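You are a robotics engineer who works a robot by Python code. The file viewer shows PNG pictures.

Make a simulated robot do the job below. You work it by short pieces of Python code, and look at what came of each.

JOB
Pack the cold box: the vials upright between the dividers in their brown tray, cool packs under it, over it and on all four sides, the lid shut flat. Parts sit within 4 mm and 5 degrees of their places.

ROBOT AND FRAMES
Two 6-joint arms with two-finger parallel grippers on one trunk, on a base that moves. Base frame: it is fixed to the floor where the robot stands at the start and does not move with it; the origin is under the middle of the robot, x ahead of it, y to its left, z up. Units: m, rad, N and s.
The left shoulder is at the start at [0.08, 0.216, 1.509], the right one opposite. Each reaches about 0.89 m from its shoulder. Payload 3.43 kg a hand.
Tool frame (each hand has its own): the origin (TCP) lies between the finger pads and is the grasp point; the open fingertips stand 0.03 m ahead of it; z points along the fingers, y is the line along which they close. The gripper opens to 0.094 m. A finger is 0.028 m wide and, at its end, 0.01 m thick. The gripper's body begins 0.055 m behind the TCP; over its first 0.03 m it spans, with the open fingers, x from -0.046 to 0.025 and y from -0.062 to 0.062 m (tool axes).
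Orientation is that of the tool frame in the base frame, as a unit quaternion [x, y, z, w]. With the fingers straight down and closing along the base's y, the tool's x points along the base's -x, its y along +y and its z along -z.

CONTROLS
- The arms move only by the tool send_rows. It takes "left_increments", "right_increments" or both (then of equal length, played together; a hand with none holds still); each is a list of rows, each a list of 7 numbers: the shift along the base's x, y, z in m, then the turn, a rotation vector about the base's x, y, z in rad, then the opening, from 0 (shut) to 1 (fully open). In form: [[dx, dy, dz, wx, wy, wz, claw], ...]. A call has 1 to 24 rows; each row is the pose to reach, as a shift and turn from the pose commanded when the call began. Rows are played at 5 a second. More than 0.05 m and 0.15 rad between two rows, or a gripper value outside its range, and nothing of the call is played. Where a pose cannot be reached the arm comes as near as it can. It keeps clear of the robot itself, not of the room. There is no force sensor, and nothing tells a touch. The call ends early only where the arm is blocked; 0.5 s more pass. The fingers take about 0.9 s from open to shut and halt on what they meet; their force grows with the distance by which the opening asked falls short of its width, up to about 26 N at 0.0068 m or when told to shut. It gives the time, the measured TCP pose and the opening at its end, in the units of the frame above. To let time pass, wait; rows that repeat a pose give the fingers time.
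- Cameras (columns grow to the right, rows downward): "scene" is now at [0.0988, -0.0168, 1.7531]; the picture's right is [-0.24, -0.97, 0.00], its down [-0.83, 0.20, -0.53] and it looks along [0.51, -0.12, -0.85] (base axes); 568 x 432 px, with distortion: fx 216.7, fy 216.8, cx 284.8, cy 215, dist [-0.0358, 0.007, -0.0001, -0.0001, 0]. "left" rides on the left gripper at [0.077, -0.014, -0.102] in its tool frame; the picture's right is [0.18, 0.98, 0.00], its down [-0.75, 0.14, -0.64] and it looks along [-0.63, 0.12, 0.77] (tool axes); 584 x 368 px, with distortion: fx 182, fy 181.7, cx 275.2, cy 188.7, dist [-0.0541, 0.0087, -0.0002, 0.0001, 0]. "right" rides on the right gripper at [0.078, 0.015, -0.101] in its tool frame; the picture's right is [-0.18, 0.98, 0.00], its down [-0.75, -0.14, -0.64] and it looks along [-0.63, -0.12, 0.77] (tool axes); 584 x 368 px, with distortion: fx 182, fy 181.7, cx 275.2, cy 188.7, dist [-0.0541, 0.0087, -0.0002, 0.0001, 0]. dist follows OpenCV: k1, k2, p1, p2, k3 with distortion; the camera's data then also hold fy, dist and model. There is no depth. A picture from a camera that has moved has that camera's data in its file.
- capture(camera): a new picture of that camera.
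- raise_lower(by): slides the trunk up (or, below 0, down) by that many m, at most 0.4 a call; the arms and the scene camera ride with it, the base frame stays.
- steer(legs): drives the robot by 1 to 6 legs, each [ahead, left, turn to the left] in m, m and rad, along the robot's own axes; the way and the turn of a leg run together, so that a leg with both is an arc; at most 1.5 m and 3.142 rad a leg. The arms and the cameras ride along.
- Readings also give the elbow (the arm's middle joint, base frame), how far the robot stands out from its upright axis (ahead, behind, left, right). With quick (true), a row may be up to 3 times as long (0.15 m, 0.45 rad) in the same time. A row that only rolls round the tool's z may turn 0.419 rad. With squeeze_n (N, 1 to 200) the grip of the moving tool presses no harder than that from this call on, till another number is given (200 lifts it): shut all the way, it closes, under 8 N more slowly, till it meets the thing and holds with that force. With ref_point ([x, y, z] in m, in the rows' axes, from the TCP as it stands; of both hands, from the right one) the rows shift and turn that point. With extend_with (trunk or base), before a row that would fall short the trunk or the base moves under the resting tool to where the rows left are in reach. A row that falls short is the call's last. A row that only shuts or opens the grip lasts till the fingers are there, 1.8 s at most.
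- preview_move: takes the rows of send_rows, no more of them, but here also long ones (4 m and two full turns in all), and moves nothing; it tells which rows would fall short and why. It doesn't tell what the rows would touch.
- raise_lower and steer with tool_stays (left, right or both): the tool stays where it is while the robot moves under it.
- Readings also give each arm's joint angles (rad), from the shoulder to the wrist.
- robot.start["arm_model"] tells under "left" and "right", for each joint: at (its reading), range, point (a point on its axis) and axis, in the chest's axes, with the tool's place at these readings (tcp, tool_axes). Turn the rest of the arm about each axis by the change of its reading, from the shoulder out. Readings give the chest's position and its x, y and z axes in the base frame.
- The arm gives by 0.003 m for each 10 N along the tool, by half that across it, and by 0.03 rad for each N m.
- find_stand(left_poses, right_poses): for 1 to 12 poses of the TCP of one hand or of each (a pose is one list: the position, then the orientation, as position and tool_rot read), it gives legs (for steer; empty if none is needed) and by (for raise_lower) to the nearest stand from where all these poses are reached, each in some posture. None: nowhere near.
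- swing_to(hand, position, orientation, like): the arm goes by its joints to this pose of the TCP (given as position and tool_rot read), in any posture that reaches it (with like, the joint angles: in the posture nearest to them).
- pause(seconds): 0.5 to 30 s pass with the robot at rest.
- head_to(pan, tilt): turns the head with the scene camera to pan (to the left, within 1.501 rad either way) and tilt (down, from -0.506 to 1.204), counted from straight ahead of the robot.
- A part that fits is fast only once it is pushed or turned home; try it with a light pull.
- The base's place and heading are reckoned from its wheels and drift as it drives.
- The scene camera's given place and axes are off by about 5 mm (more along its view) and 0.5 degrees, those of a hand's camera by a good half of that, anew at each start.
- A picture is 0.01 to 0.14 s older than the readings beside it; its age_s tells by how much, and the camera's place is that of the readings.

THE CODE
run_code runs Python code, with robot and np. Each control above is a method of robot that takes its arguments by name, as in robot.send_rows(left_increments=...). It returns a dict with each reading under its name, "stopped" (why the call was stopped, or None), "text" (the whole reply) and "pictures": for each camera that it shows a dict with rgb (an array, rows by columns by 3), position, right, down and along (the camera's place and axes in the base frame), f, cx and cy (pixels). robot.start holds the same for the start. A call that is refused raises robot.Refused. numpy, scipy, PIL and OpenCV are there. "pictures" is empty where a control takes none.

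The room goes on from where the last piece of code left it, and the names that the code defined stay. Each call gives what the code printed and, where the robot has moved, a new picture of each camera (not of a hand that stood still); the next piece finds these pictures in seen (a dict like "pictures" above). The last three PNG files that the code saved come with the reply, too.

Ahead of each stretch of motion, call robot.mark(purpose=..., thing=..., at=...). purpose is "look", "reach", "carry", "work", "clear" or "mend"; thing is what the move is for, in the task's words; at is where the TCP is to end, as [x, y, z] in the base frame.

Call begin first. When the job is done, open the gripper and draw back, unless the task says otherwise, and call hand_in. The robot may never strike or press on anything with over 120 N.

Request:
begin()

```text
The code runs in /workdir/runs/start0.
t: 0.0
left_position: [0.5284, -0.0513, 1.0674]
left_tool_rot: [0.001, 1.0, 0.0, 0.0]
left_gripper_width: 0.0942
left_joint angles: [-0.534, 0.508, 0.0, 1.381, 0.0, -1.888, 0.534]
left_elbow: [0.2608, 0.109, 1.2114]
right_position: [0.2855, -0.362, 1.0453]
right_tool_rot: [0.001, 1.0, -0.001, 0.002]
right_gripper_width: 0.0942
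right_joint angles: [0.618, -0.244, 0.0, 2.257, 0.0, -2.011, -0.618]
right_elbow: [0.0384, -0.1852, 1.1516]
trunk travel left (down, up): [-0.84, 0.0]
robot x, y, heading: [0.0023, -0.0017, 0.002]
stands out: [0.582, 0.333, 0.311, 0.424]
chest position: [0.0009, -0.0007, 1.5074]
chest axes: [[1.0, 0.0, -0.0002], [0.0, 1.0, 0.0001], [0.0002, -0.0001, 1.0]]
head pan, tilt: [-0.239, 1.018]
at 0 s; pictures: scene, right, left
```

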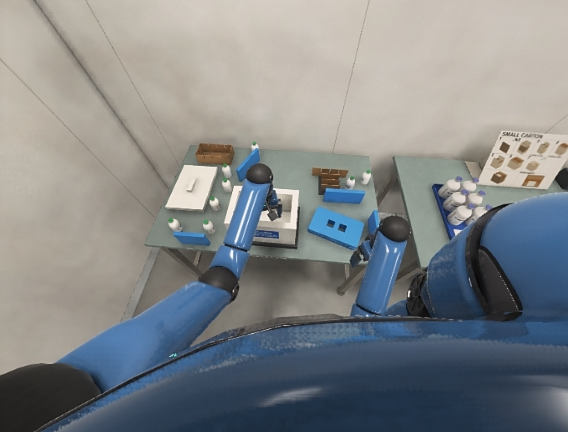

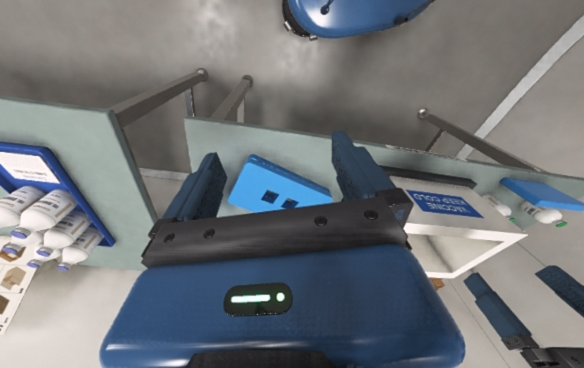

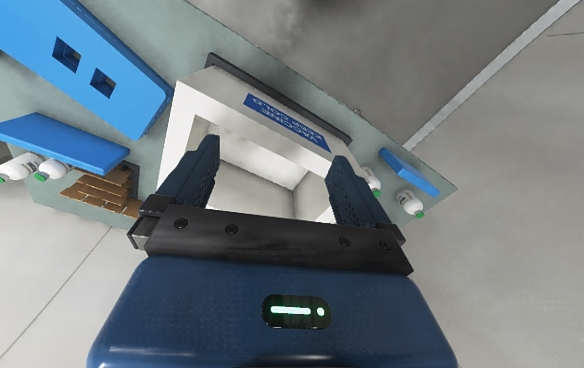

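```python
import cv2, json
from PIL import Image
print(robot.start.keys())
print(robot.start['arm_model'])
P=robot.start['pictures']
for k,v in P.items():
    print(k,{a:(b if a!='rgb' else b.shape) for a,b in v.items()})
def crop(pic,x0,y0,x1,y1,s,name):
    im=pic['rgb'][y0:y1,x0:x1]
    im=cv2.resize(im,None,fx=s,fy=s,interpolation=cv2.INTER_CUBIC)
    Image.fromarray(im).save(name)
crop(P['scene'],135,125,405,275,5,'a.png')
crop(P['left'],0,0,584,368,2.5,'b.png')
crop(P['right'],0,0,584,368,2.5,'c.png')
```

```text
dict_keys(['stopped', 'text', 't', 'left_position', 'left_tool_rot', 'left_gripper_width', 'left_joint angles', 'left_elbow', 'right_position', 'right_tool_rot', 'right_gripper_width', 'right_joint angles', 'right_elbow', 'trunk travel left (down, up)', 'robot x, y, heading', 'stands out', 'chest position', 'chest axes', 'head pan, tilt', 'pictures', 'arm_model'])
{'left': {'at': [-0.5339, 0.50807, 0.0, 1.38003, 0.0, -1.8881, 0.5339], 'range': [[-1.8675, 1.8675], [-1.15192, 2.16421], [0.0, 0.0], [0.03491, 2.56563], [-2.86234, 2.86234], [-2.00713, 2.00713], [-3.00197, 3.00197]], 'point': [[0.0797, 0.2158, 0.1021], [0.0797, 0.2157, 0.0002], [0.1253, 0.1888, -0.0948], [0.2594, 0.1095, -0.2984], [0.3524, 0.0545, -0.3019], [0.529, -0.0499, -0.2344], [0.529, -0.0499, -0.3044]], 'axis': [[-0.0002, 0.0001, 1.0], [-0.5089, -0.8608, 0.0], [0.0, 0.0, 0.0], [-0.5089, -0.8608, 0.0], [-0.8178, 0.4835, -0.3122], [-0.5089, -0.8608, -0.0001], [-0.0002, 0.0, 1.0]], 'slides': [False, False, False, False, False, False, False], 'tcp': [0.5291, -0.0499, -0.4394], 'tool_axes': [[-1.0, 0.0, -0.0002], [0.0, 1.0, 0.0], [0.0002, 0.0, -1.0]]}, 'right': {'at': [0.61767, -0.24382, 0.0, 2.25741, 0.0, -2.00992, -0.61767], 'range': [[-1.8675, 1.8675], [-1.15192, 2.16421], [0.0, 0.0], [0.03491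, 2.56563], [-2.86234, 2.86234], [-2.00713, 2.00713], [-3.00197, 3.00197]], 'point': [[0.0797, -0.2155, 0.1021], [0.0797, -0.2155, 0.0002], [0.0584, -0.2003, -0.1053], [0.0377, -0.1857, -0.3604], [0.1255, -0.248, -0.3503], [0.2846, -0.361, -0.2578], [0.2848, -0.3611, -0.3278]], 'axis': [[0.0002, -0.0001, -1.0], [-0.5791, -0.8153, 0.0], [0.0, 0.0, 0.0], [-0.5791, -0.8153, 0.0], [0.7366, -0.5232, 0.4286], [-0.5791, -0.8153, 0.0], [0.003, -0.0022, -1.0]], 'slides': [False, False, False, False, False, False, False], 'tcp': [0.2852, -0.3614, -0.4627], 'tool_axes': [[-1.0, 0.0, -0.003], [0.0, 1.0, -0.0022], [0.003, -0.0022, -1.0]]}}
scene {'position': array([ 0.0988, -0.0168,  1.7531]), 'right': array([-0.2364, -0.9717,  0.    ]), 'down': array([-0.8265,  0.2011, -0.5258]), 'along': array([ 0.5109, -0.1243, -0.8506]), 'f': 216.7, 'cx': 284.8, 'cy': 215.0, 'fy': 216.8, 'dist': array([-0.0358,  0.007 , -0.0001, -0.0001,  0.    ]), 'model': 'radial', 'age_s': 0.028, 'rgb': (432, 568, 3)}
right {'position': array([ 0.2066, -0.3473,  1.1466]), 'right': array([ 0.1838,  0.983 , -0.0021]), 'down': array([ 0.7512, -0.1391,  0.6453]), 'along': array([ 0.6341, -0.1202, -0.7639]), 'f': 182.0, 'cx': 275.2, 'cy': 188.7, 'fy': 181.7, 'dist': array([-0.0541,  0.0087, -0.0002,  0.0001,  0.    ]), 'model': 'radial', 'age_s': 0.048, 'rgb': (368, 584, 3)}
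left {'position': array([ 0.4506, -0.0647,  1.1704]), 'right': array([-1.838e-01,  9.829e-01, -3.000e-04]), 'down': array([0.7538, 0.1411, 0.6417]), 'along': array([ 0.6308,  0.1177, -0.767 ]), 'f': 182.0, 'cx': 275.2, 'cy': 188.7, 'fy': 181.7, 'dist': array([-0.0541,  0.0087, -0.0002,  0.0001,  0.    ]), 'model': 'radial', 'age_s': 0.05, 'rgb': (368, 584, 3)}
at 0 s; pictures: a.png, b.png, c.png
```

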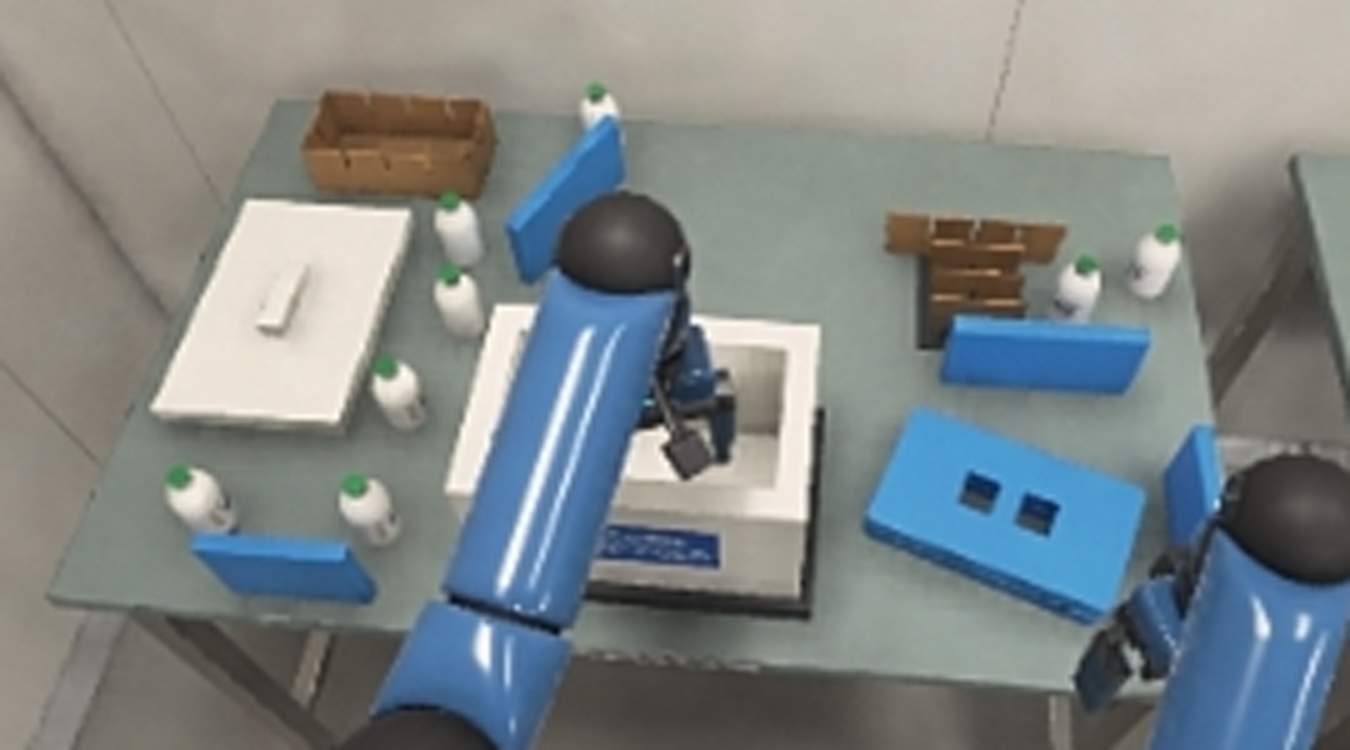

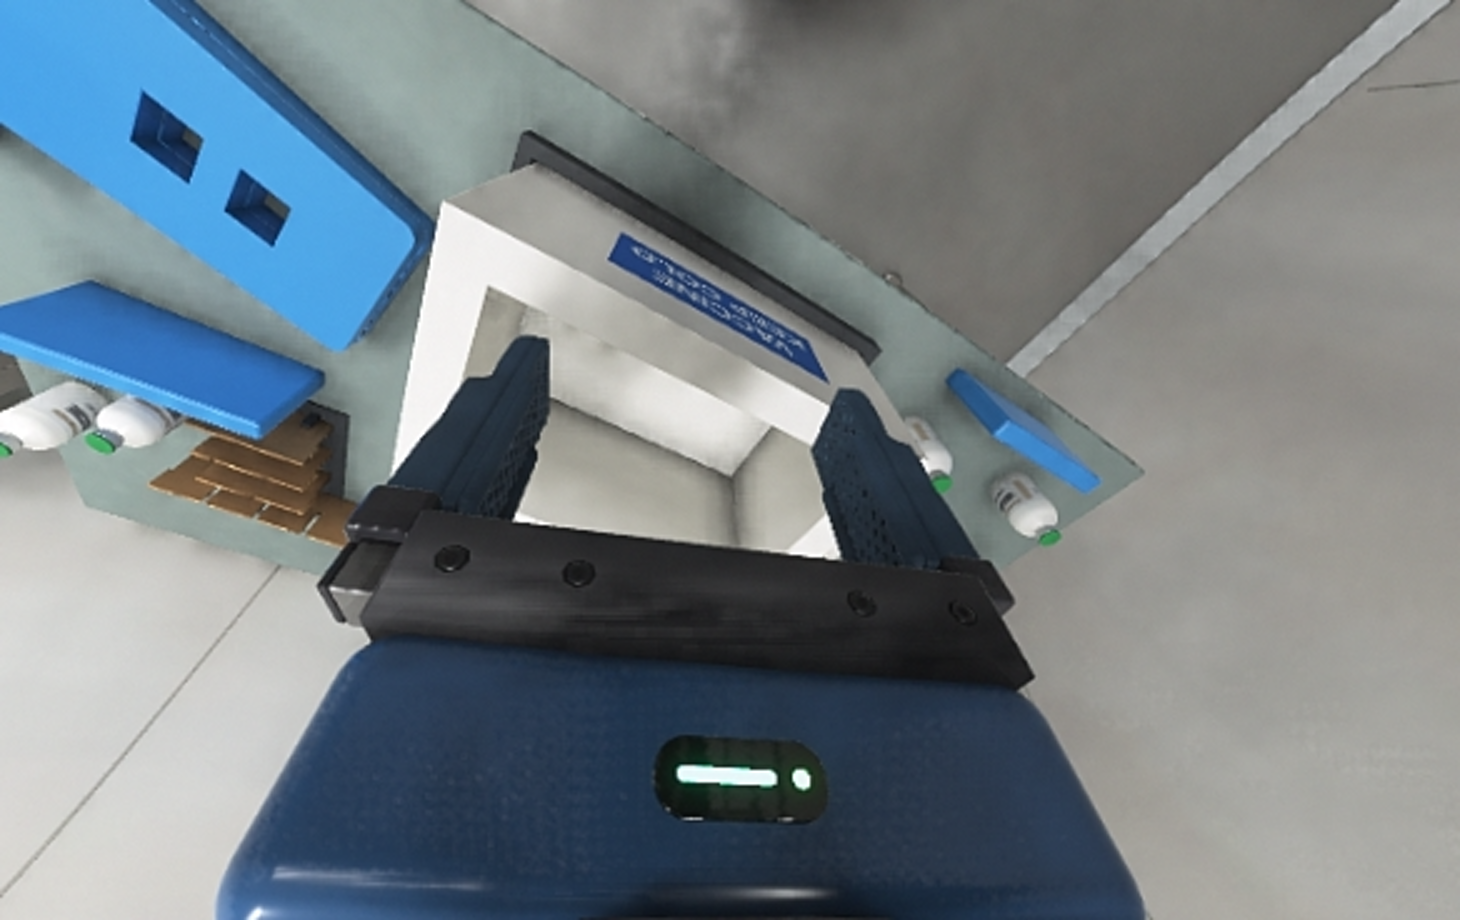

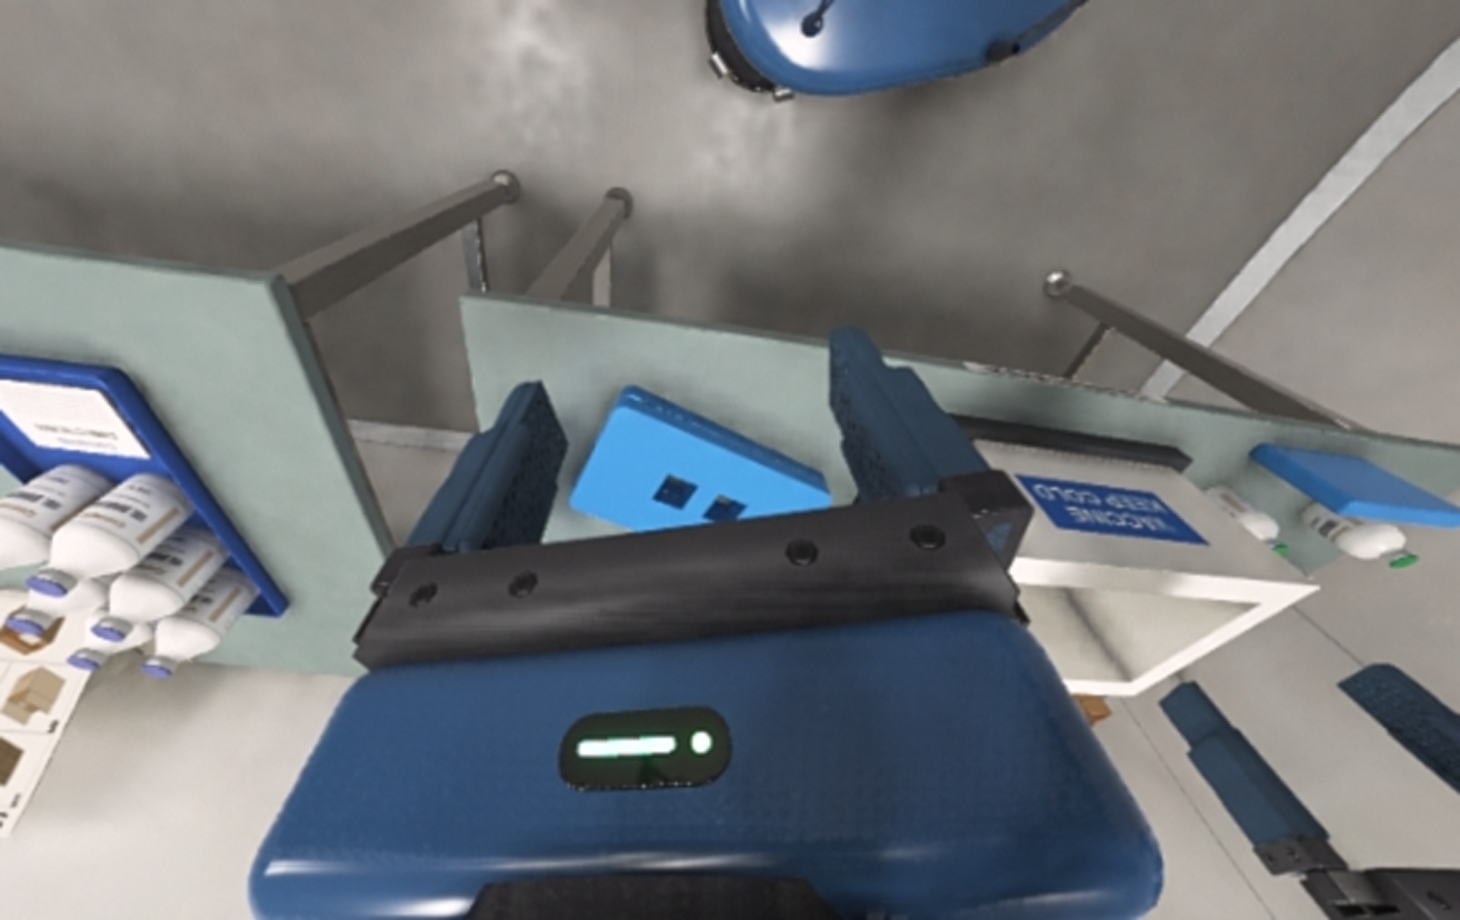

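```python
from scipy.spatial.transform import Rotation as Rot
from scipy.optimize import least_squares
np.set_printoptions(precision=4,suppress=True,linewidth=150)
def K_(p): return np.array([[p['f'],0,p['cx']],[0,p['fy'],p['cy']],[0,0,1.]])
def Rc(p):
    M=np.stack([p['right'],p['down'],p['along']],1)
    u,s,vt=np.linalg.svd(M); return u@vt
def ray(p,uv):
    n=cv2.undistortPointsIter(np.array([[uv]],float),K_(p),p['dist'],None,None,(3,100,1e-10))[0,0]
    d=Rc(p)@np.array([n[0],n[1],1.]); return d/np.linalg.norm(d)
def onz(p,uv,z):
    d=ray(p,uv); t=(z-p['position'][2])/d[2]; return p['position']+t*d
def proj(p,X):
    X=np.atleast_2d(np.array(X,float)); c=(X-p['position'])@Rc(p)
    x=c[:,0]/c[:,2]; y=c[:,1]/c[:,2]; r2=x*x+y*y; k1,k2,p1,p2,k3=p['dist']
    f=1+k1*r2+k2*r2*r2+k3*r2**3
    xd=x*f+2*p1*x*y+p2*(r2+2*x*x); yd=y*f+p1*(r2+2*y*y)+2*p2*x*y
    o=np.stack([p['f']*xd+p['cx'],p['fy']*yd+p['cy']],1); o[c[:,2]<0.005]=np.nan
    return o
def tri(obs):
    A=np.zeros((3,3));b=np.zeros(3)
    for p,uv in obs:
        d=ray(p,uv);M=np.eye(3)-np.outer(d,d);A+=M;b+=M@p['position']
    X=np.linalg.solve(A,b)
    r=least_squares(lambda X:np.concatenate([proj(p,X)[0]-uv for p,uv in obs]),X)
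    return r.x,np.round(r.fun,1)
def zoom(pic,x0,y0,x1,y1,s,name,lines=None,pts=None,gam=1.0,tick=10):
    im=pic['rgb'][y0:y1,x0:x1]
    if gam!=1: im=(255*(im/255.)**gam).astype(np.uint8)
    im=cv2.resize(im,None,fx=s,fy=s,interpolation=cv2.INTER_CUBIC).copy()
    T=lambda uv:(int(round(((uv[0]-x0+.5)*s-.5)*16)),int(round(((uv[1]-y0+.5)*s-.5)*16)))
    for x in range((x0//tick+1)*tick,x1,tick):
        X=int((x-x0+.5)*s); cv2.line(im,(X,0),(X,8),(255,0,0),1); cv2.putText(im,str(x),(X-12,20),0,0.4,(255,0,0),1)
    for y in range((y0//tick+1)*tick,y1,tick):
        Y=int((y-y0+.5)*s); cv2.line(im,(0,Y),(8,Y),(255,0,0),1); cv2.putText(im,str(y),(10,Y+4),0,0.4,(255,0,0),1)
    for L in (lines or []):
        a,b=np.array(L[0],float),np.array(L[1],float); col=L[2] if len(L)>2 else (255,0,0)
        q=proj(pic,a+np.linspace(0,1,12)[:,None]*(b-a))
        for i in range(11):
            if np.all(np.isfinite(q[i:i+2])) and np.abs(q[i:i+2]).max()<1500: cv2.line(im,T(q[i]),T(q[i+1]),col,1,cv2.LINE_AA,4)
    for X in (pts if pts is not None else []):
        q=proj(pic,X)[0]
        if np.all(np.isfinite(q)) and np.abs(q).max()<1500: cv2.circle(im,T(q),40,(255,0,255),1,cv2.LINE_AA,4)
    Image.fromarray(im).save(name)
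S0,L0,R0=P['scene'],P['left'],P['right']
un=lambda uv,x0,y0,s:((uv[0]+.5)/s-.5+x0,(uv[1]+.5)/s-.5+y0)
s_=lambda *uv:un(uv,135,125,5); h_=lambda *uv:un(uv,0,0,2.5)
print('box FR top',tri([(S0,s_(808,518)),(L0,h_(442,201))]))
print('box FL top',tri([(S0,s_(446,490)),(R0,h_(1319,587))]))
print('mat FR',tri([(S0,s_(810,614)),(L0,h_(526,131))]))
print('table FL',tri([(S0,s_(50,597)),(L0,h_(1145,470))]))
print('vial6 cap',tri([(S0,s_(352,485)),(L0,h_(940,484)),(R0,h_(1281,549))]))
print('vial5 cap',tri([(S0,s_(178,476)),(L0,h_(1049,537)),(R0,h_(1404,560))]))
print('vial7 cap',tri([(S0,s_(1088,264)),(L0,h_(100,443))]))
print('hole1',tri([(S0,s_(1037,514)),(L0,h_(166,137)),(R0,h_(675,492))]))
print('hole2',tri([(S0,s_(981,492)),(L0,h_(258,208)),(R0,h_(724,510))]))
zoom(S0,135,130,275,260,9,'a.png')
zoom(S0,270,145,400,275,9,'b.png')
zoom(L0,0,90,160,230,8,'c.png')
```

```text
box FR top (array([ 0.5003, -0.1613,  0.9552]), array([-0.5,  0.9, -0.2,  0.2]))
box FL top (array([0.6136, 0.1328, 0.9321]), array([-0.2,  0.7, -0.1,  0.3]))
mat FR (array([ 0.4832, -0.1688,  0.8004]), array([ 0.2, -0.1,  0.1, -0. ]))
table FL (array([0.6914, 0.5694, 0.7489]), array([ 0.4,  1.8, -0.2,  1.1]))
vial6 cap (array([0.6934, 0.2348, 0.84  ]), array([ 0.7,  1.5,  0.8,  0.8, -0.6,  0.3]))
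vial5 cap (array([0.7482, 0.4056, 0.8366]), array([ 0.3,  1.3, -0.3,  1.1,  0.1, -0.4]))
vial7 cap (array([ 0.7846, -0.5689,  0.8473]), array([0.5, 1. , 0. , 0.5]))
hole1 (array([ 0.526 , -0.4223,  0.7943]), array([1.2, 1.5, 0.3, 0. , 0.1, 0.9]))
hole2 (array([ 0.5643, -0.3756,  0.7921]), array([ 0.9,  1.5,  0.3,  0.1, -0.1,  0.9]))
at 0 s; pictures: a.png, b.png, c.png
```

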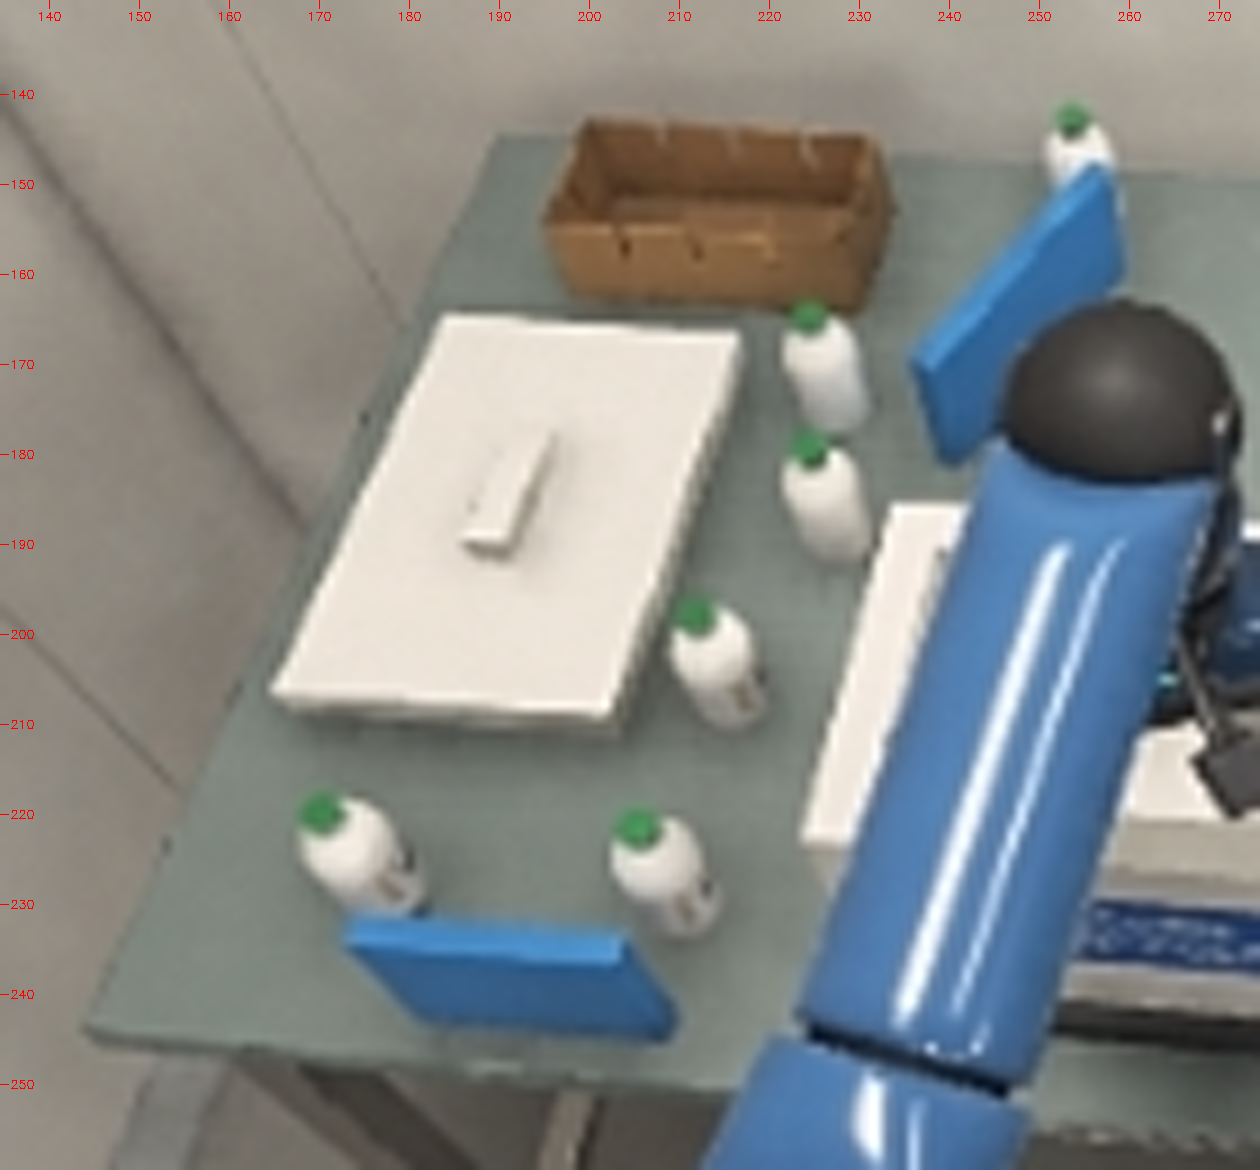

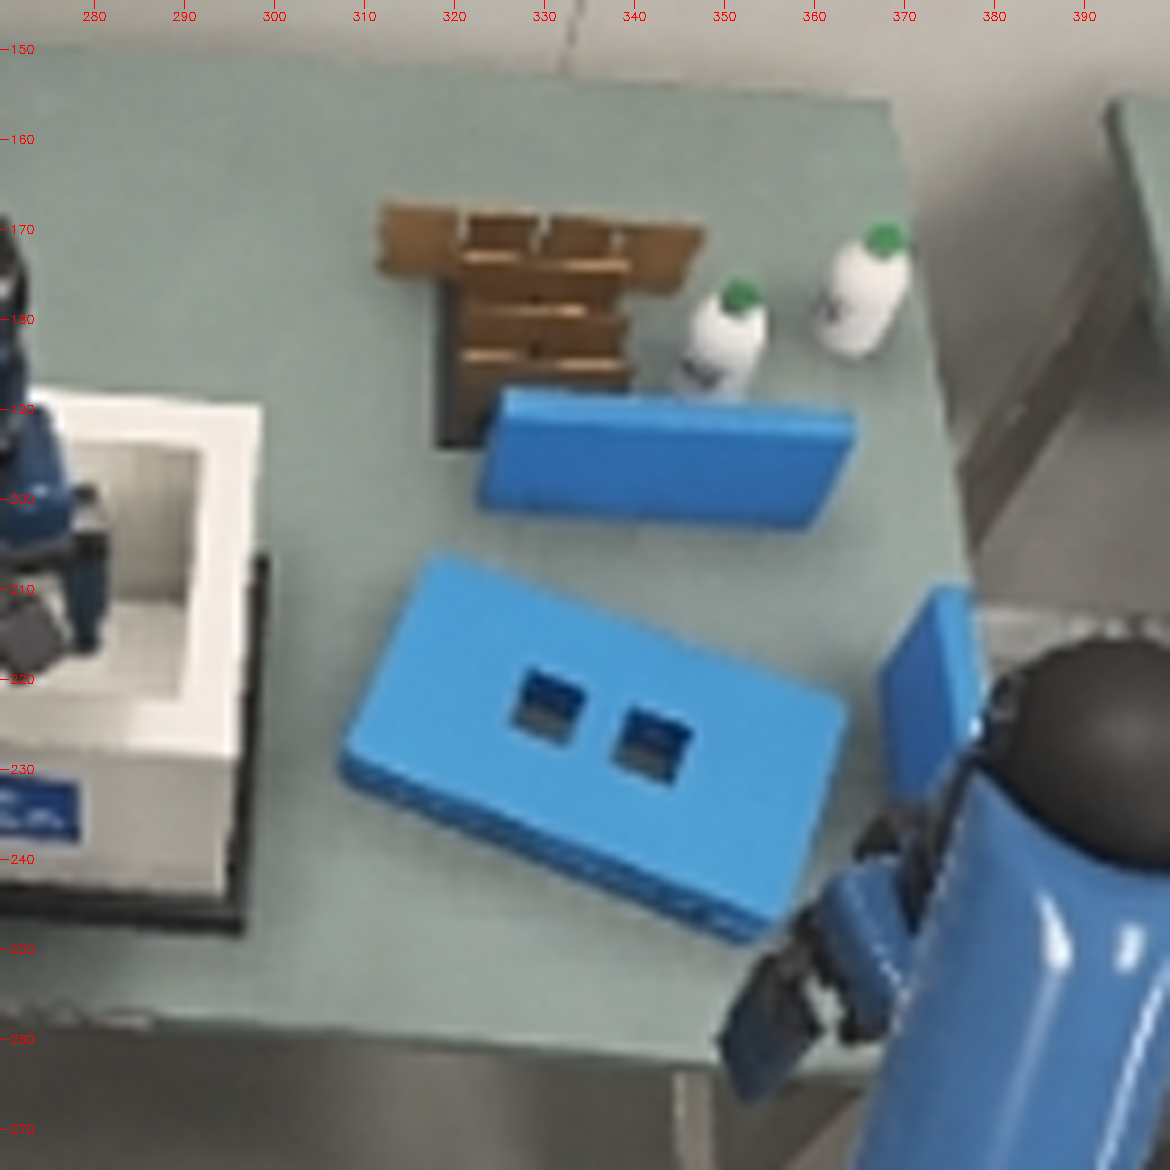

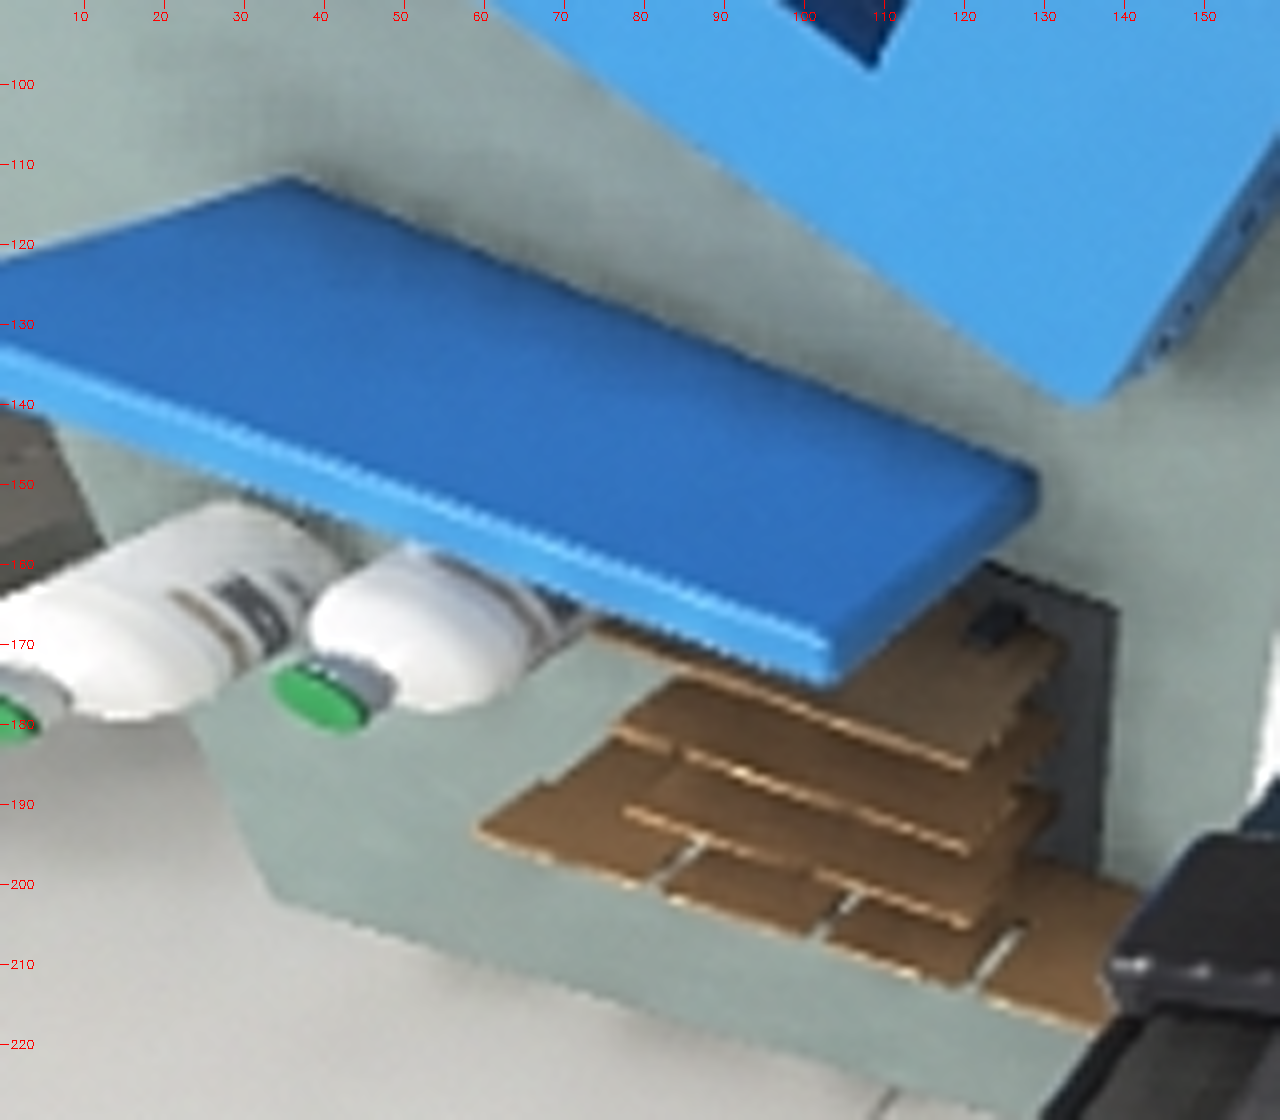

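```python
a_=lambda *uv:un(uv,135,130,9); b_=lambda *uv:un(uv,270,145,9)
def pr(n,uv,z,p=S0): 
    X=onz(p,uv,z); print(n,X); return X
z0=0.75
TFL=pr('table FL',a_(84,1030),z0); TBL=pr('table BL',a_(497,135),z0); TBR=pr('table BR',b_(888,102),z0); TF=pr('table F',b_(700,1050),z0)
print(np.degrees(np.arctan2(*(TBL-TFL)[1::-1])),np.degrees(np.arctan2(*(TFL-TF)[1::-1]))-90,np.degrees(np.arctan2(*(TBL-TBR)[1::-1]))-90)
pr('table FR (right cam)',h_(461,295),z0,R0)
pr('tray FLb',a_(572,298),z0);pr('tray FRb',a_(862,312),z0)
for n,uv in dict(v1=a_(1072,118),v2=a_(809,316),v3=a_(809,449),v4=a_(694,614),v5=a_(322,813),v6=a_(637,828),v7=b_(740,295),v8=b_(886,239)).items(): pr(n,uv,0.845)
for uv in [(272,693),(612,712),(740,335),(442,314)]: pr('lid',a_(*uv),0.785)
for uv in [(422,1027),(675,1038)]: pr('packFL',a_(*uv),z0)
for uv in [(945,465),(1128,270)]: pr('packBL',a_(*uv),z0)
for uv in [(478,508),(812,530)]: pr('packR',b_(*uv),z0)
for uv in [(437,548),(850,702),(778,918),(340,745)]: pr('flat',b_(*uv),0.79)
for uv in [(245,937),(270,555)]: pr('mat',b_(*uv),0.755)
pr('mat L cam',h_(526,131),0.76,L0);pr('mat L cam',h_(879,349),0.76,L0)
zoom(L0,160,40,380,230,6,'a.png')
zoom(R0,370,140,584,300,6,'b.png')
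zoom(S0,215,175,310,260,12,'c.png')
```

```text
table FL [0.7022 0.5753 0.75  ]
table BL [1.4109 0.3384 0.75  ]
table BR [ 1.0168 -0.8074  0.75  ]
table F [ 0.3751 -0.3948  0.75  ]
-18.48586217425317 -18.636656396196372 -18.97693474513848
table FR (right cam) [ 0.3    -0.5678  0.75  ]
tray FLb [1.2191 0.2863 0.75  ]
tray FRb [1.1543 0.0848 0.75  ]
v1 [ 1.2057 -0.0861  0.845 ]
v2 [1.059  0.1088 0.845 ]
v3 [0.9462 0.1189 0.845 ]
v4 [0.8365 0.1954 0.845 ]
v5 [0.7495 0.4027 0.845 ]
v6 [0.6991 0.2345 0.845 ]
v7 [ 0.7949 -0.5685  0.845 ]
v8 [ 0.8169 -0.6774  0.845 ]
lid [0.887  0.4633 0.785 ]
lid [0.8236 0.2619 0.785 ]
lid [1.116  0.1645 0.785 ]
lid [1.1866 0.3642 0.785 ]
packFL [0.6592 0.3862 0.75  ]
packFL [0.619  0.2467 0.75  ]
packBL [0.9987 0.0454 0.75  ]
packBL [ 1.15   -0.1063  0.75  ]
packR [ 0.7412 -0.3943  0.75  ]
packR [ 0.6757 -0.5934  0.75  ]
flat [ 0.6936 -0.3458  0.79  ]
flat [ 0.5367 -0.5422  0.79  ]
flat [ 0.4228 -0.4484  0.79  ]
flat [ 0.5792 -0.2508  0.79  ]
mat [ 0.4942 -0.174   0.755 ]
mat [ 0.7346 -0.2558  0.755 ]
mat L cam [ 0.4868 -0.1803  0.76  ]
mat L cam [0.6008 0.1507 0.76  ]
at 0 s; pictures: a.png, b.png, c.png
```

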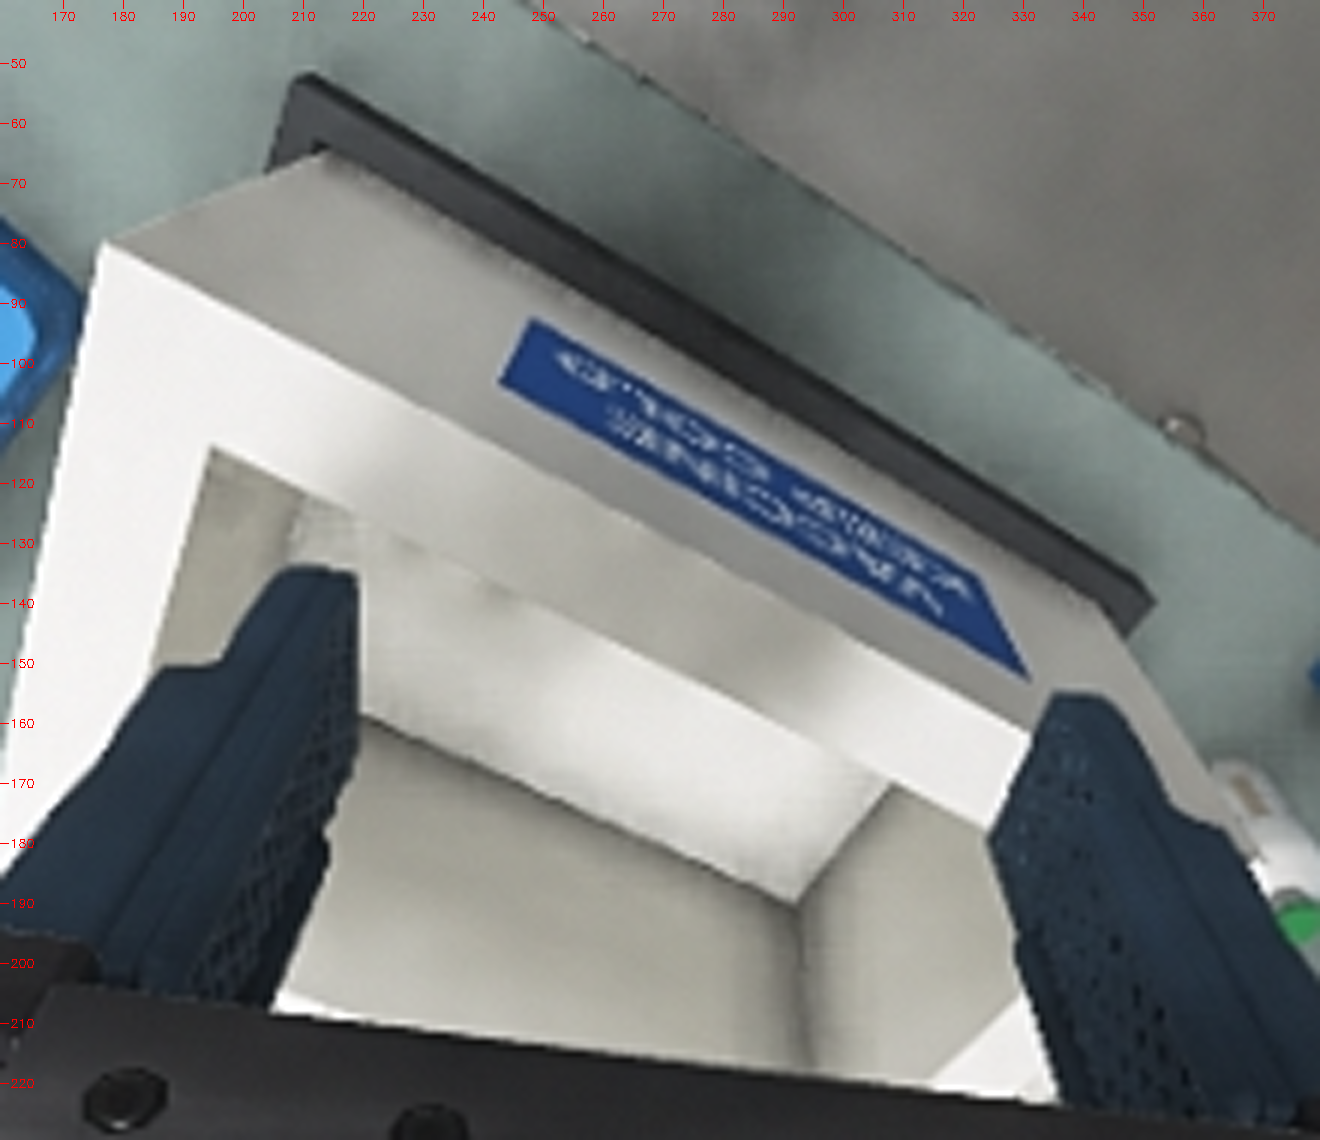

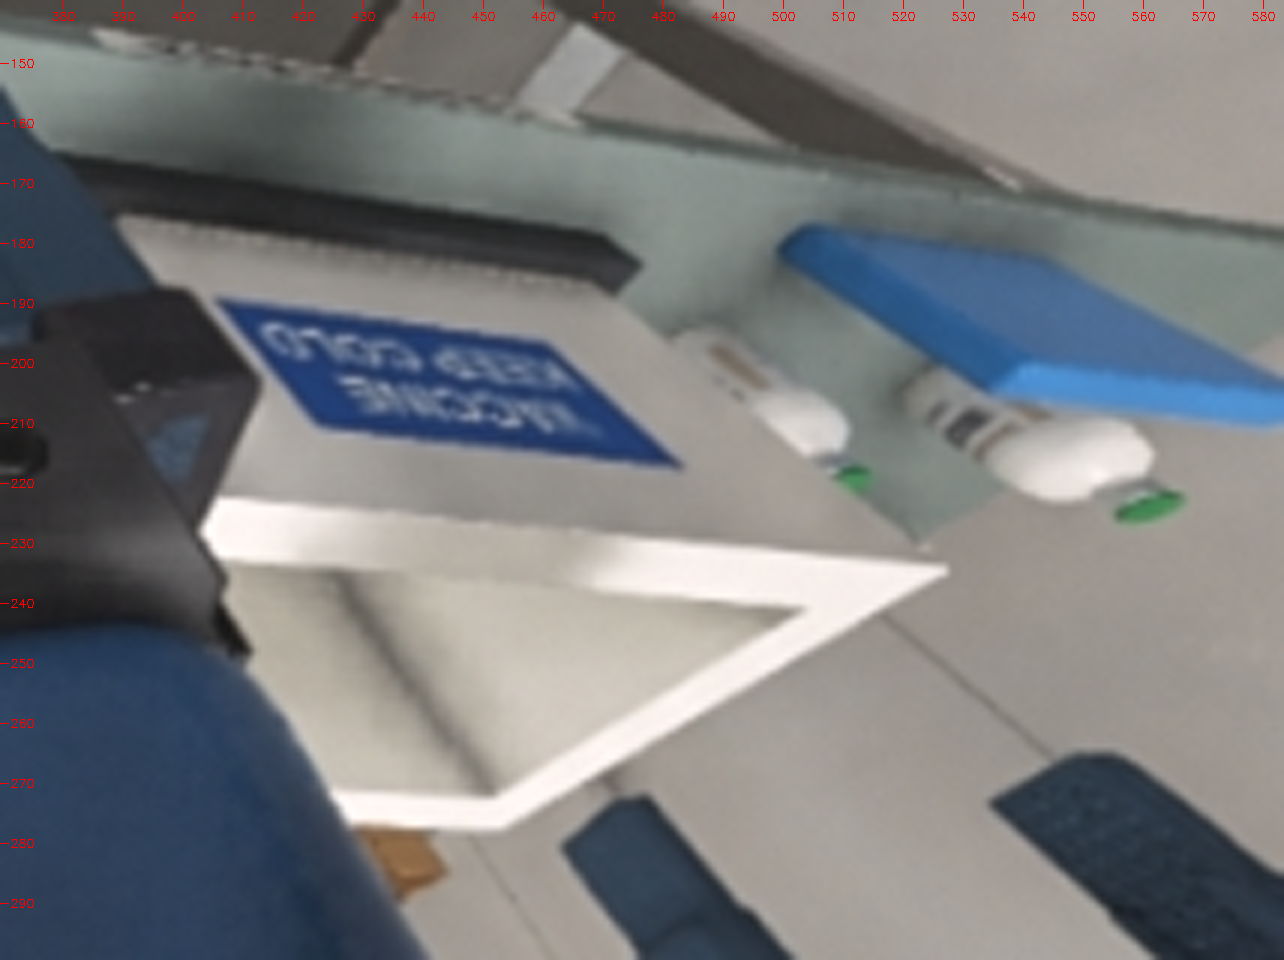

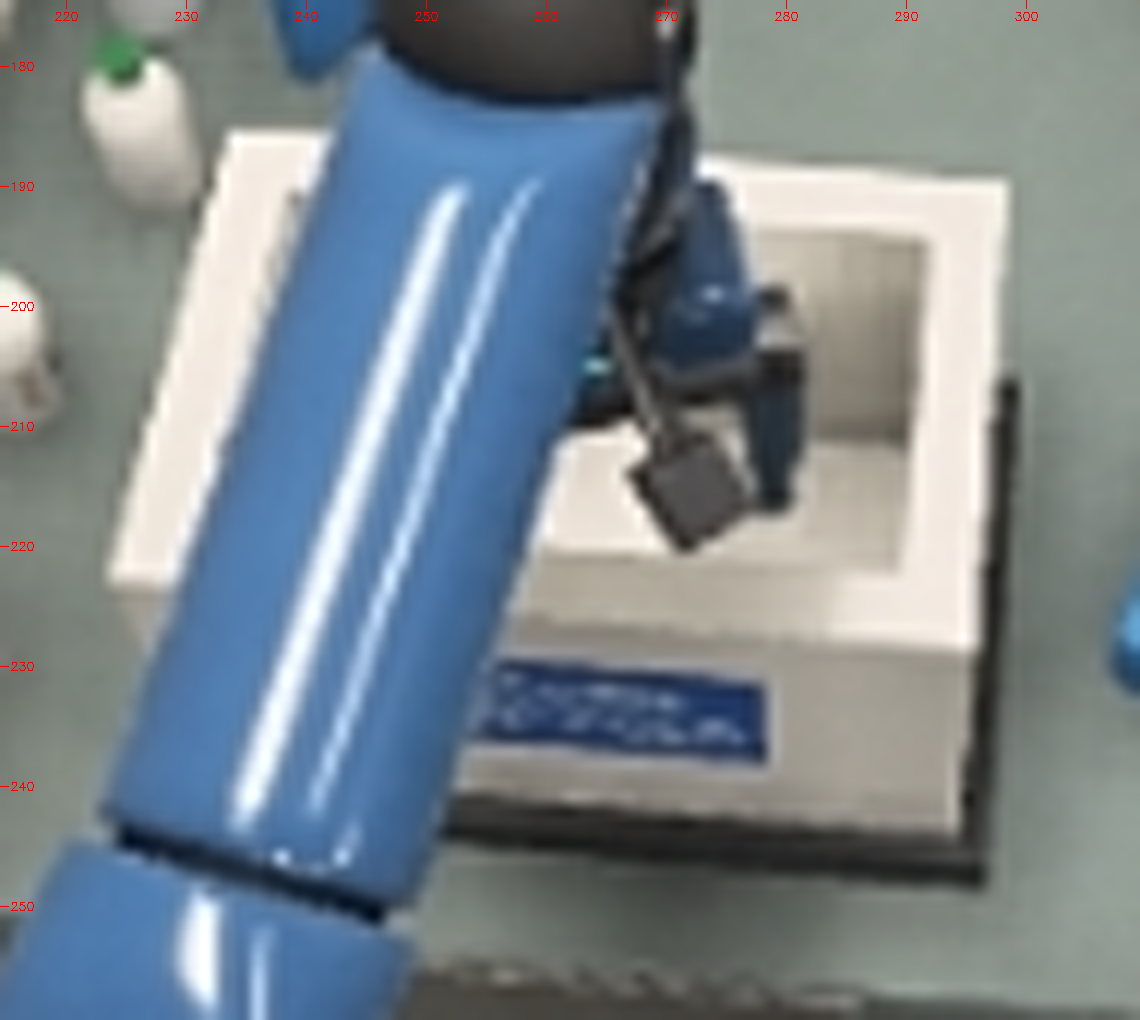

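```python
TH=np.radians(-18.6)
RT=Rot.from_euler('z',TH).as_matrix()
B2T=lambda X:np.array(X)@RT
T2B=lambda X:np.array(X)@RT.T
for uv in [(706,10),(712,55),(780,98),(820,95),(900,88),(1000,60),(1085,3)]:
    print(uv,[onz(R0,h_(*uv),z)[:2] for z in (0.05,0.15,0.3)])
for n,uv in dict(legFR=(620,205),legFL=(1057,285)).items(): print(n,B2T(onz(R0,h_(*uv),0.0)))
for n,uv in dict(v1=a_(1072,118),v2=a_(809,316),v3=a_(809,449),v4=a_(694,614),v5=a_(322,813),v6=a_(637,828),v7=b_(740,295),v8=b_(886,239)).items(): print(n,B2T(onz(S0,uv,0.843)))
for uv in [(572,298),(862,312)]: print('tray',B2T(onz(S0,a_(*uv),.75)))
for z in (0.81,0.82):
  for uv in [(545,222),(858,238),(878,138),(585,122)]: print('tray top',B2T(onz(S0,a_(*uv),z)))
c_=lambda *uv:un(uv,215,175,12)
for z in (0.92,0.93,0.94):
  print('box',[B2T(onz(S0,c_(*uv),z))[:2] for uv in [(108,580),(975,650),(1008,181),(231,132)]])
  print(' in',[B2T(onz(S0,c_(*uv),z))[:2] for uv in [(900,572),(930,238)]])
  print(' L',B2T(onz(L0,un((103,240),160,40,6),z)),B2T(onz(L0,un((210,446),160,40,6),z)),'R',B2T(onz(R0,un((950,570),370,140,6),z)),B2T(onz(R0,un((808,608),370,140,6),z)))
def qdown(yaw,frameT=True):
    # fingers down; yaw 0: closing along y (table v), camera on the near side
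    return (Rot.from_euler('z',np.radians(yaw)+(TH if frameT else 0))*Rot.from_quat([0,1,0,0]))
for u,v,z in [(1.08,0.555,0.82),(1.17,0.303,0.86)]:
    r=robot.find_stand(left_poses=[list(T2B([u,v,z]))+list(qdown(0).as_quat())]); print(r['text'])
```

```text
(706, 10) [array([ 0.0832, -0.2961]), array([ 0.0945, -0.3007]), array([ 0.1114, -0.3077])]
(712, 55) [array([ 0.1457, -0.2953]), array([ 0.1513, -0.3   ]), array([ 0.1596, -0.3072])]
(780, 98) [array([ 0.2314, -0.178 ]), array([ 0.2292, -0.1934]), array([ 0.2258, -0.2166])]
(820, 95) [array([ 0.2397, -0.1027]), array([ 0.2367, -0.125 ]), array([ 0.2321, -0.1585])]
(900, 88) [array([0.2536, 0.0474]), array([0.2493, 0.0114]), array([ 0.2429, -0.0426])]
(1000, 60) [array([0.2401, 0.2286]), array([0.237 , 0.1761]), array([0.2324, 0.0973])]
(1085, 3) [array([0.1829, 0.3612]), array([0.1851, 0.2966]), array([0.1883, 0.1997])]
legFR [ 0.5125 -0.3918  0.    ]
legFL [0.5222 0.7013 0.    ]
v1 [1.1725 0.3036 0.843 ]
v2 [0.971  0.4418 0.843 ]
v3 [0.8605 0.4154 0.843 ]
v4 [0.7319 0.4529 0.843 ]
v5 [0.583 0.622 0.843]
v6 [0.5889 0.4462 0.843 ]
v7 [ 0.9366 -0.286   0.843 ]
v8 [ 0.9923 -0.3823  0.843 ]
tray [1.0641 0.6602 0.75  ]
tray [1.0669 0.4485 0.75  ]
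tray top [1.0766 0.6627 0.81  ]
tray top [1.078  0.4409 0.81  ]
tray top [1.1793 0.4492 0.81  ]
tray top [1.18   0.6656 0.81  ]
tray top [1.0662 0.6559 0.82  ]
tray top [1.0676 0.4364 0.82  ]
tray top [1.1678 0.4446 0.82  ]
tray top [1.1685 0.6587 0.82  ]
box [array([0.5479, 0.3268]), array([0.5464, 0.0061]), array([0.7627, 0.0055]), array([0.761, 0.326])]
 in [array([0.5765, 0.0357]), array([0.7311, 0.0351])]
 L [ 0.5374 -0.0053  0.92  ] [0.5685 0.0247 0.92  ] R [0.5513 0.3554 0.92  ] [0.5805 0.3223 0.92  ]
box [array([0.5425, 0.3231]), array([0.541 , 0.0063]), array([0.7547, 0.0057]), array([0.7531, 0.3222])]
 in [array([0.5708, 0.0354]), array([0.7235, 0.0349])]
 L [ 0.5338 -0.0018  0.93  ] [0.5637 0.0271 0.93  ] R [0.5405 0.3281 0.93  ] [0.5684 0.2965 0.93  ]
box [array([0.5371, 0.3193]), array([0.5356, 0.0064]), array([0.7467, 0.0058]), array([0.7451, 0.3185])]
 in [array([0.565 , 0.0352]), array([0.7159, 0.0347])]
 L [0.5302 0.0017 0.94  ] [0.5588 0.0294 0.94  ] R [0.5297 0.3008 0.94  ] [0.5563 0.2707 0.94  ]
legs: [[0.375, 0.15, 0.0], [0.0, 0.0, -1.047]]
by: -0.3
legs: None
by: None
at 0 s; pictures: scene
```

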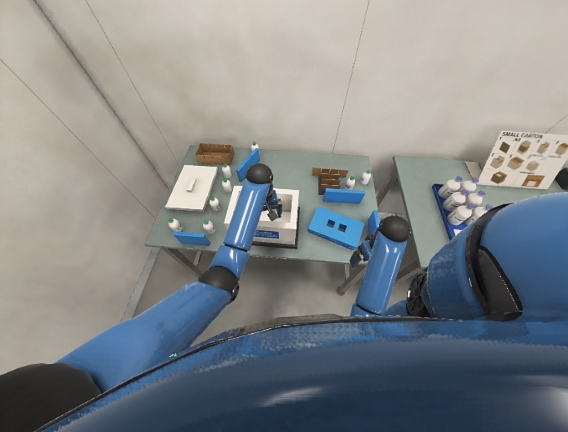

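```python
import time
ST={k:v for k,v in robot.start.items() if k!='pictures'}
CMD={}; GR={'left':1.0,'right':1.0}
LOG=[]  # pictures with the readings beside them
def meas(h): return np.array(ST[h+'_position'],float),Rot.from_quat(ST[h+'_tool_rot'])
def sync(h=None):
    for k in ([h] if h else ['left','right']): CMD[k]=meas(k)
sync()
def upd(r):
    for k,v in r.items():
        if k!='pictures': ST[k]=v
    return r
def show(h):
    p,R=meas(h); Rt=Rot.from_matrix(RT.T)*R*Rot.from_quat([0,1,0,0]).inv()
    print(h,'T',B2T(p),'ypr',np.round(Rt.as_euler('ZYX',degrees=True),2),'w',ST[h+'_gripper_width'],'q',ST[h+'_joint angles'],'chest z',ST['chest position'][2],'cmd err mm',np.round(1000*B2T(p-CMD[h][0]),1))
def path(h,wps,v=0.04,w=0.13,blend=0.04,start=None):
    """wps: list of (pos base, Rot or None, grip or None[, speed]); smooth rows of absolute poses"""
    p0,R0_=start or CMD[h]; g0=GR[h]
    Ps=[p0];Rs=[R0_];Gs=[g0];Ts=[0.]
    for wp in wps:
        p=np.array(wp[0],float); R=wp[1] if wp[1] is not None else Rs[-1]; g=wp[2] if len(wp)>2 and wp[2] is not None else Gs[-1]
        vv=wp[3] if len(wp)>3 else v
        n=max(np.linalg.norm(p-Ps[-1])/vv,(R*Rs[-1].inv()).magnitude()/w,abs(g-Gs[-1])/0.25,1e-3)
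        Ps.append(p);Rs.append(R);Gs.append(g);Ts.append(Ts[-1]+n)
    Ts=np.array(Ts);Ps=np.array(Ps)
    from scipy.spatial.transform import Slerp
    sl=Slerp(Ts,Rot.concatenate(Rs))
    N=int(np.ceil(Ts[-1]))+ (1 if Ts[-1]>2 else 0)
    # gentle start and stop
    wt=np.ones(N)
    if N>3: wt[0]=0.6;wt[-1]=0.4
    tt=np.cumsum(wt)/wt.sum()*Ts[-1]
    out=[]
    for i,t in enumerate(tt):
        hw=min(0.6,t,Ts[-1]-t) if blend else 0
        ts=np.clip(t+hw*np.linspace(-1,1,7),0,Ts[-1])
        p=np.array([np.interp(ts,Ts,Ps[:,k]).mean() for k in range(3)])
        out.append((p,sl(min(t,Ts[-1])),float(np.interp(t,Ts,Gs))))
    return out
def rows_of(h,poses):
    p0,R0_=CMD[h]
    return [list(map(float,np.r_[p-p0,(R*R0_.inv()).as_rotvec(),np.clip(g,0,1)])) for p,R,g in poses]
def preview(**kw):
    a={}
    n=max(len(v) for v in kw.values())
    for h,po in kw.items():
        po=po+[po[-1]]*(n-len(po))
        idx=np.unique(np.round(np.linspace(0,n-1,min(n,24))).astype(int))
        a[h+'_increments']=rows_of(h,[po[i] for i in idx])
    r=robot.preview_move(**a); print('PREVIEW',r['text'][:700]); return r
def play(opts=None,**kw):
    n=max(len(v) for v in kw.values()); kw={h:po+[po[-1]]*(n-len(po)) for h,po in kw.items()}
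    k=int(np.ceil(n/24)); m=int(np.ceil(n/k))
    for i in range(0,n,m):
        a={h+'_increments':rows_of(h,po[i:i+m]) for h,po in kw.items()}
        r=upd(robot.send_rows(**a,**(opts or {})))
        for h,po in kw.items():
            e=po[i:i+m][-1]; CMD[h]=(e[0],e[1]); GR[h]=e[2]
        if r['stopped']:
            print('STOPPED',r['stopped']); print(r['text'][:900])
            for h in kw: show(h)
            for h in kw: sync(h)
            raise RuntimeError('stopped')
    for h in kw: show(h)
    return r
def snap(cam):
    r=robot.capture(camera=cam); upd(r); p=dict(r['pictures'][cam]); p['cam']=cam
    if cam!='scene': p['tcp'],p['R']=meas(cam); p['w']=ST[cam+'_gripper_width']
    p['id']=len(LOG); LOG.append(p); return p
for k,p in (('scene',S0),('left',L0),('right',R0)):
    p['cam']=k
    if k!='scene': p['tcp'],p['R']=meas(k)
    p['id']=len(LOG); LOG.append(p)
pl=path('left',[([0.45,0.15,1.09],qdown(-45,False),None),([0.30,0.42,1.07],qdown(-100,False),None)])
print(len(pl)); r=preview(left=pl); print(r.keys())
```

```text
15
PREVIEW left hand would fall short: row 3, 4, 5, 6, 7, 8, 9, 10, 11, 12, 13, 14, 15 (row 3: joint 5 at its end (1 is at the shoulder); short by 0.008 m and 0.035 rad; no clear posture reaches the last pose from here; it does with the base -0.2 m ahead and 0.0 to the left; it does with the tool turned by [0.262, -0.052, 0.0] rad about the base axes; with extend_with the robot looks for a place from which the rows are in reach)
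dict_keys(['stopped', 'text', 'left hand would fall short', 'pictures'])
at 0 s; pictures: scene
```

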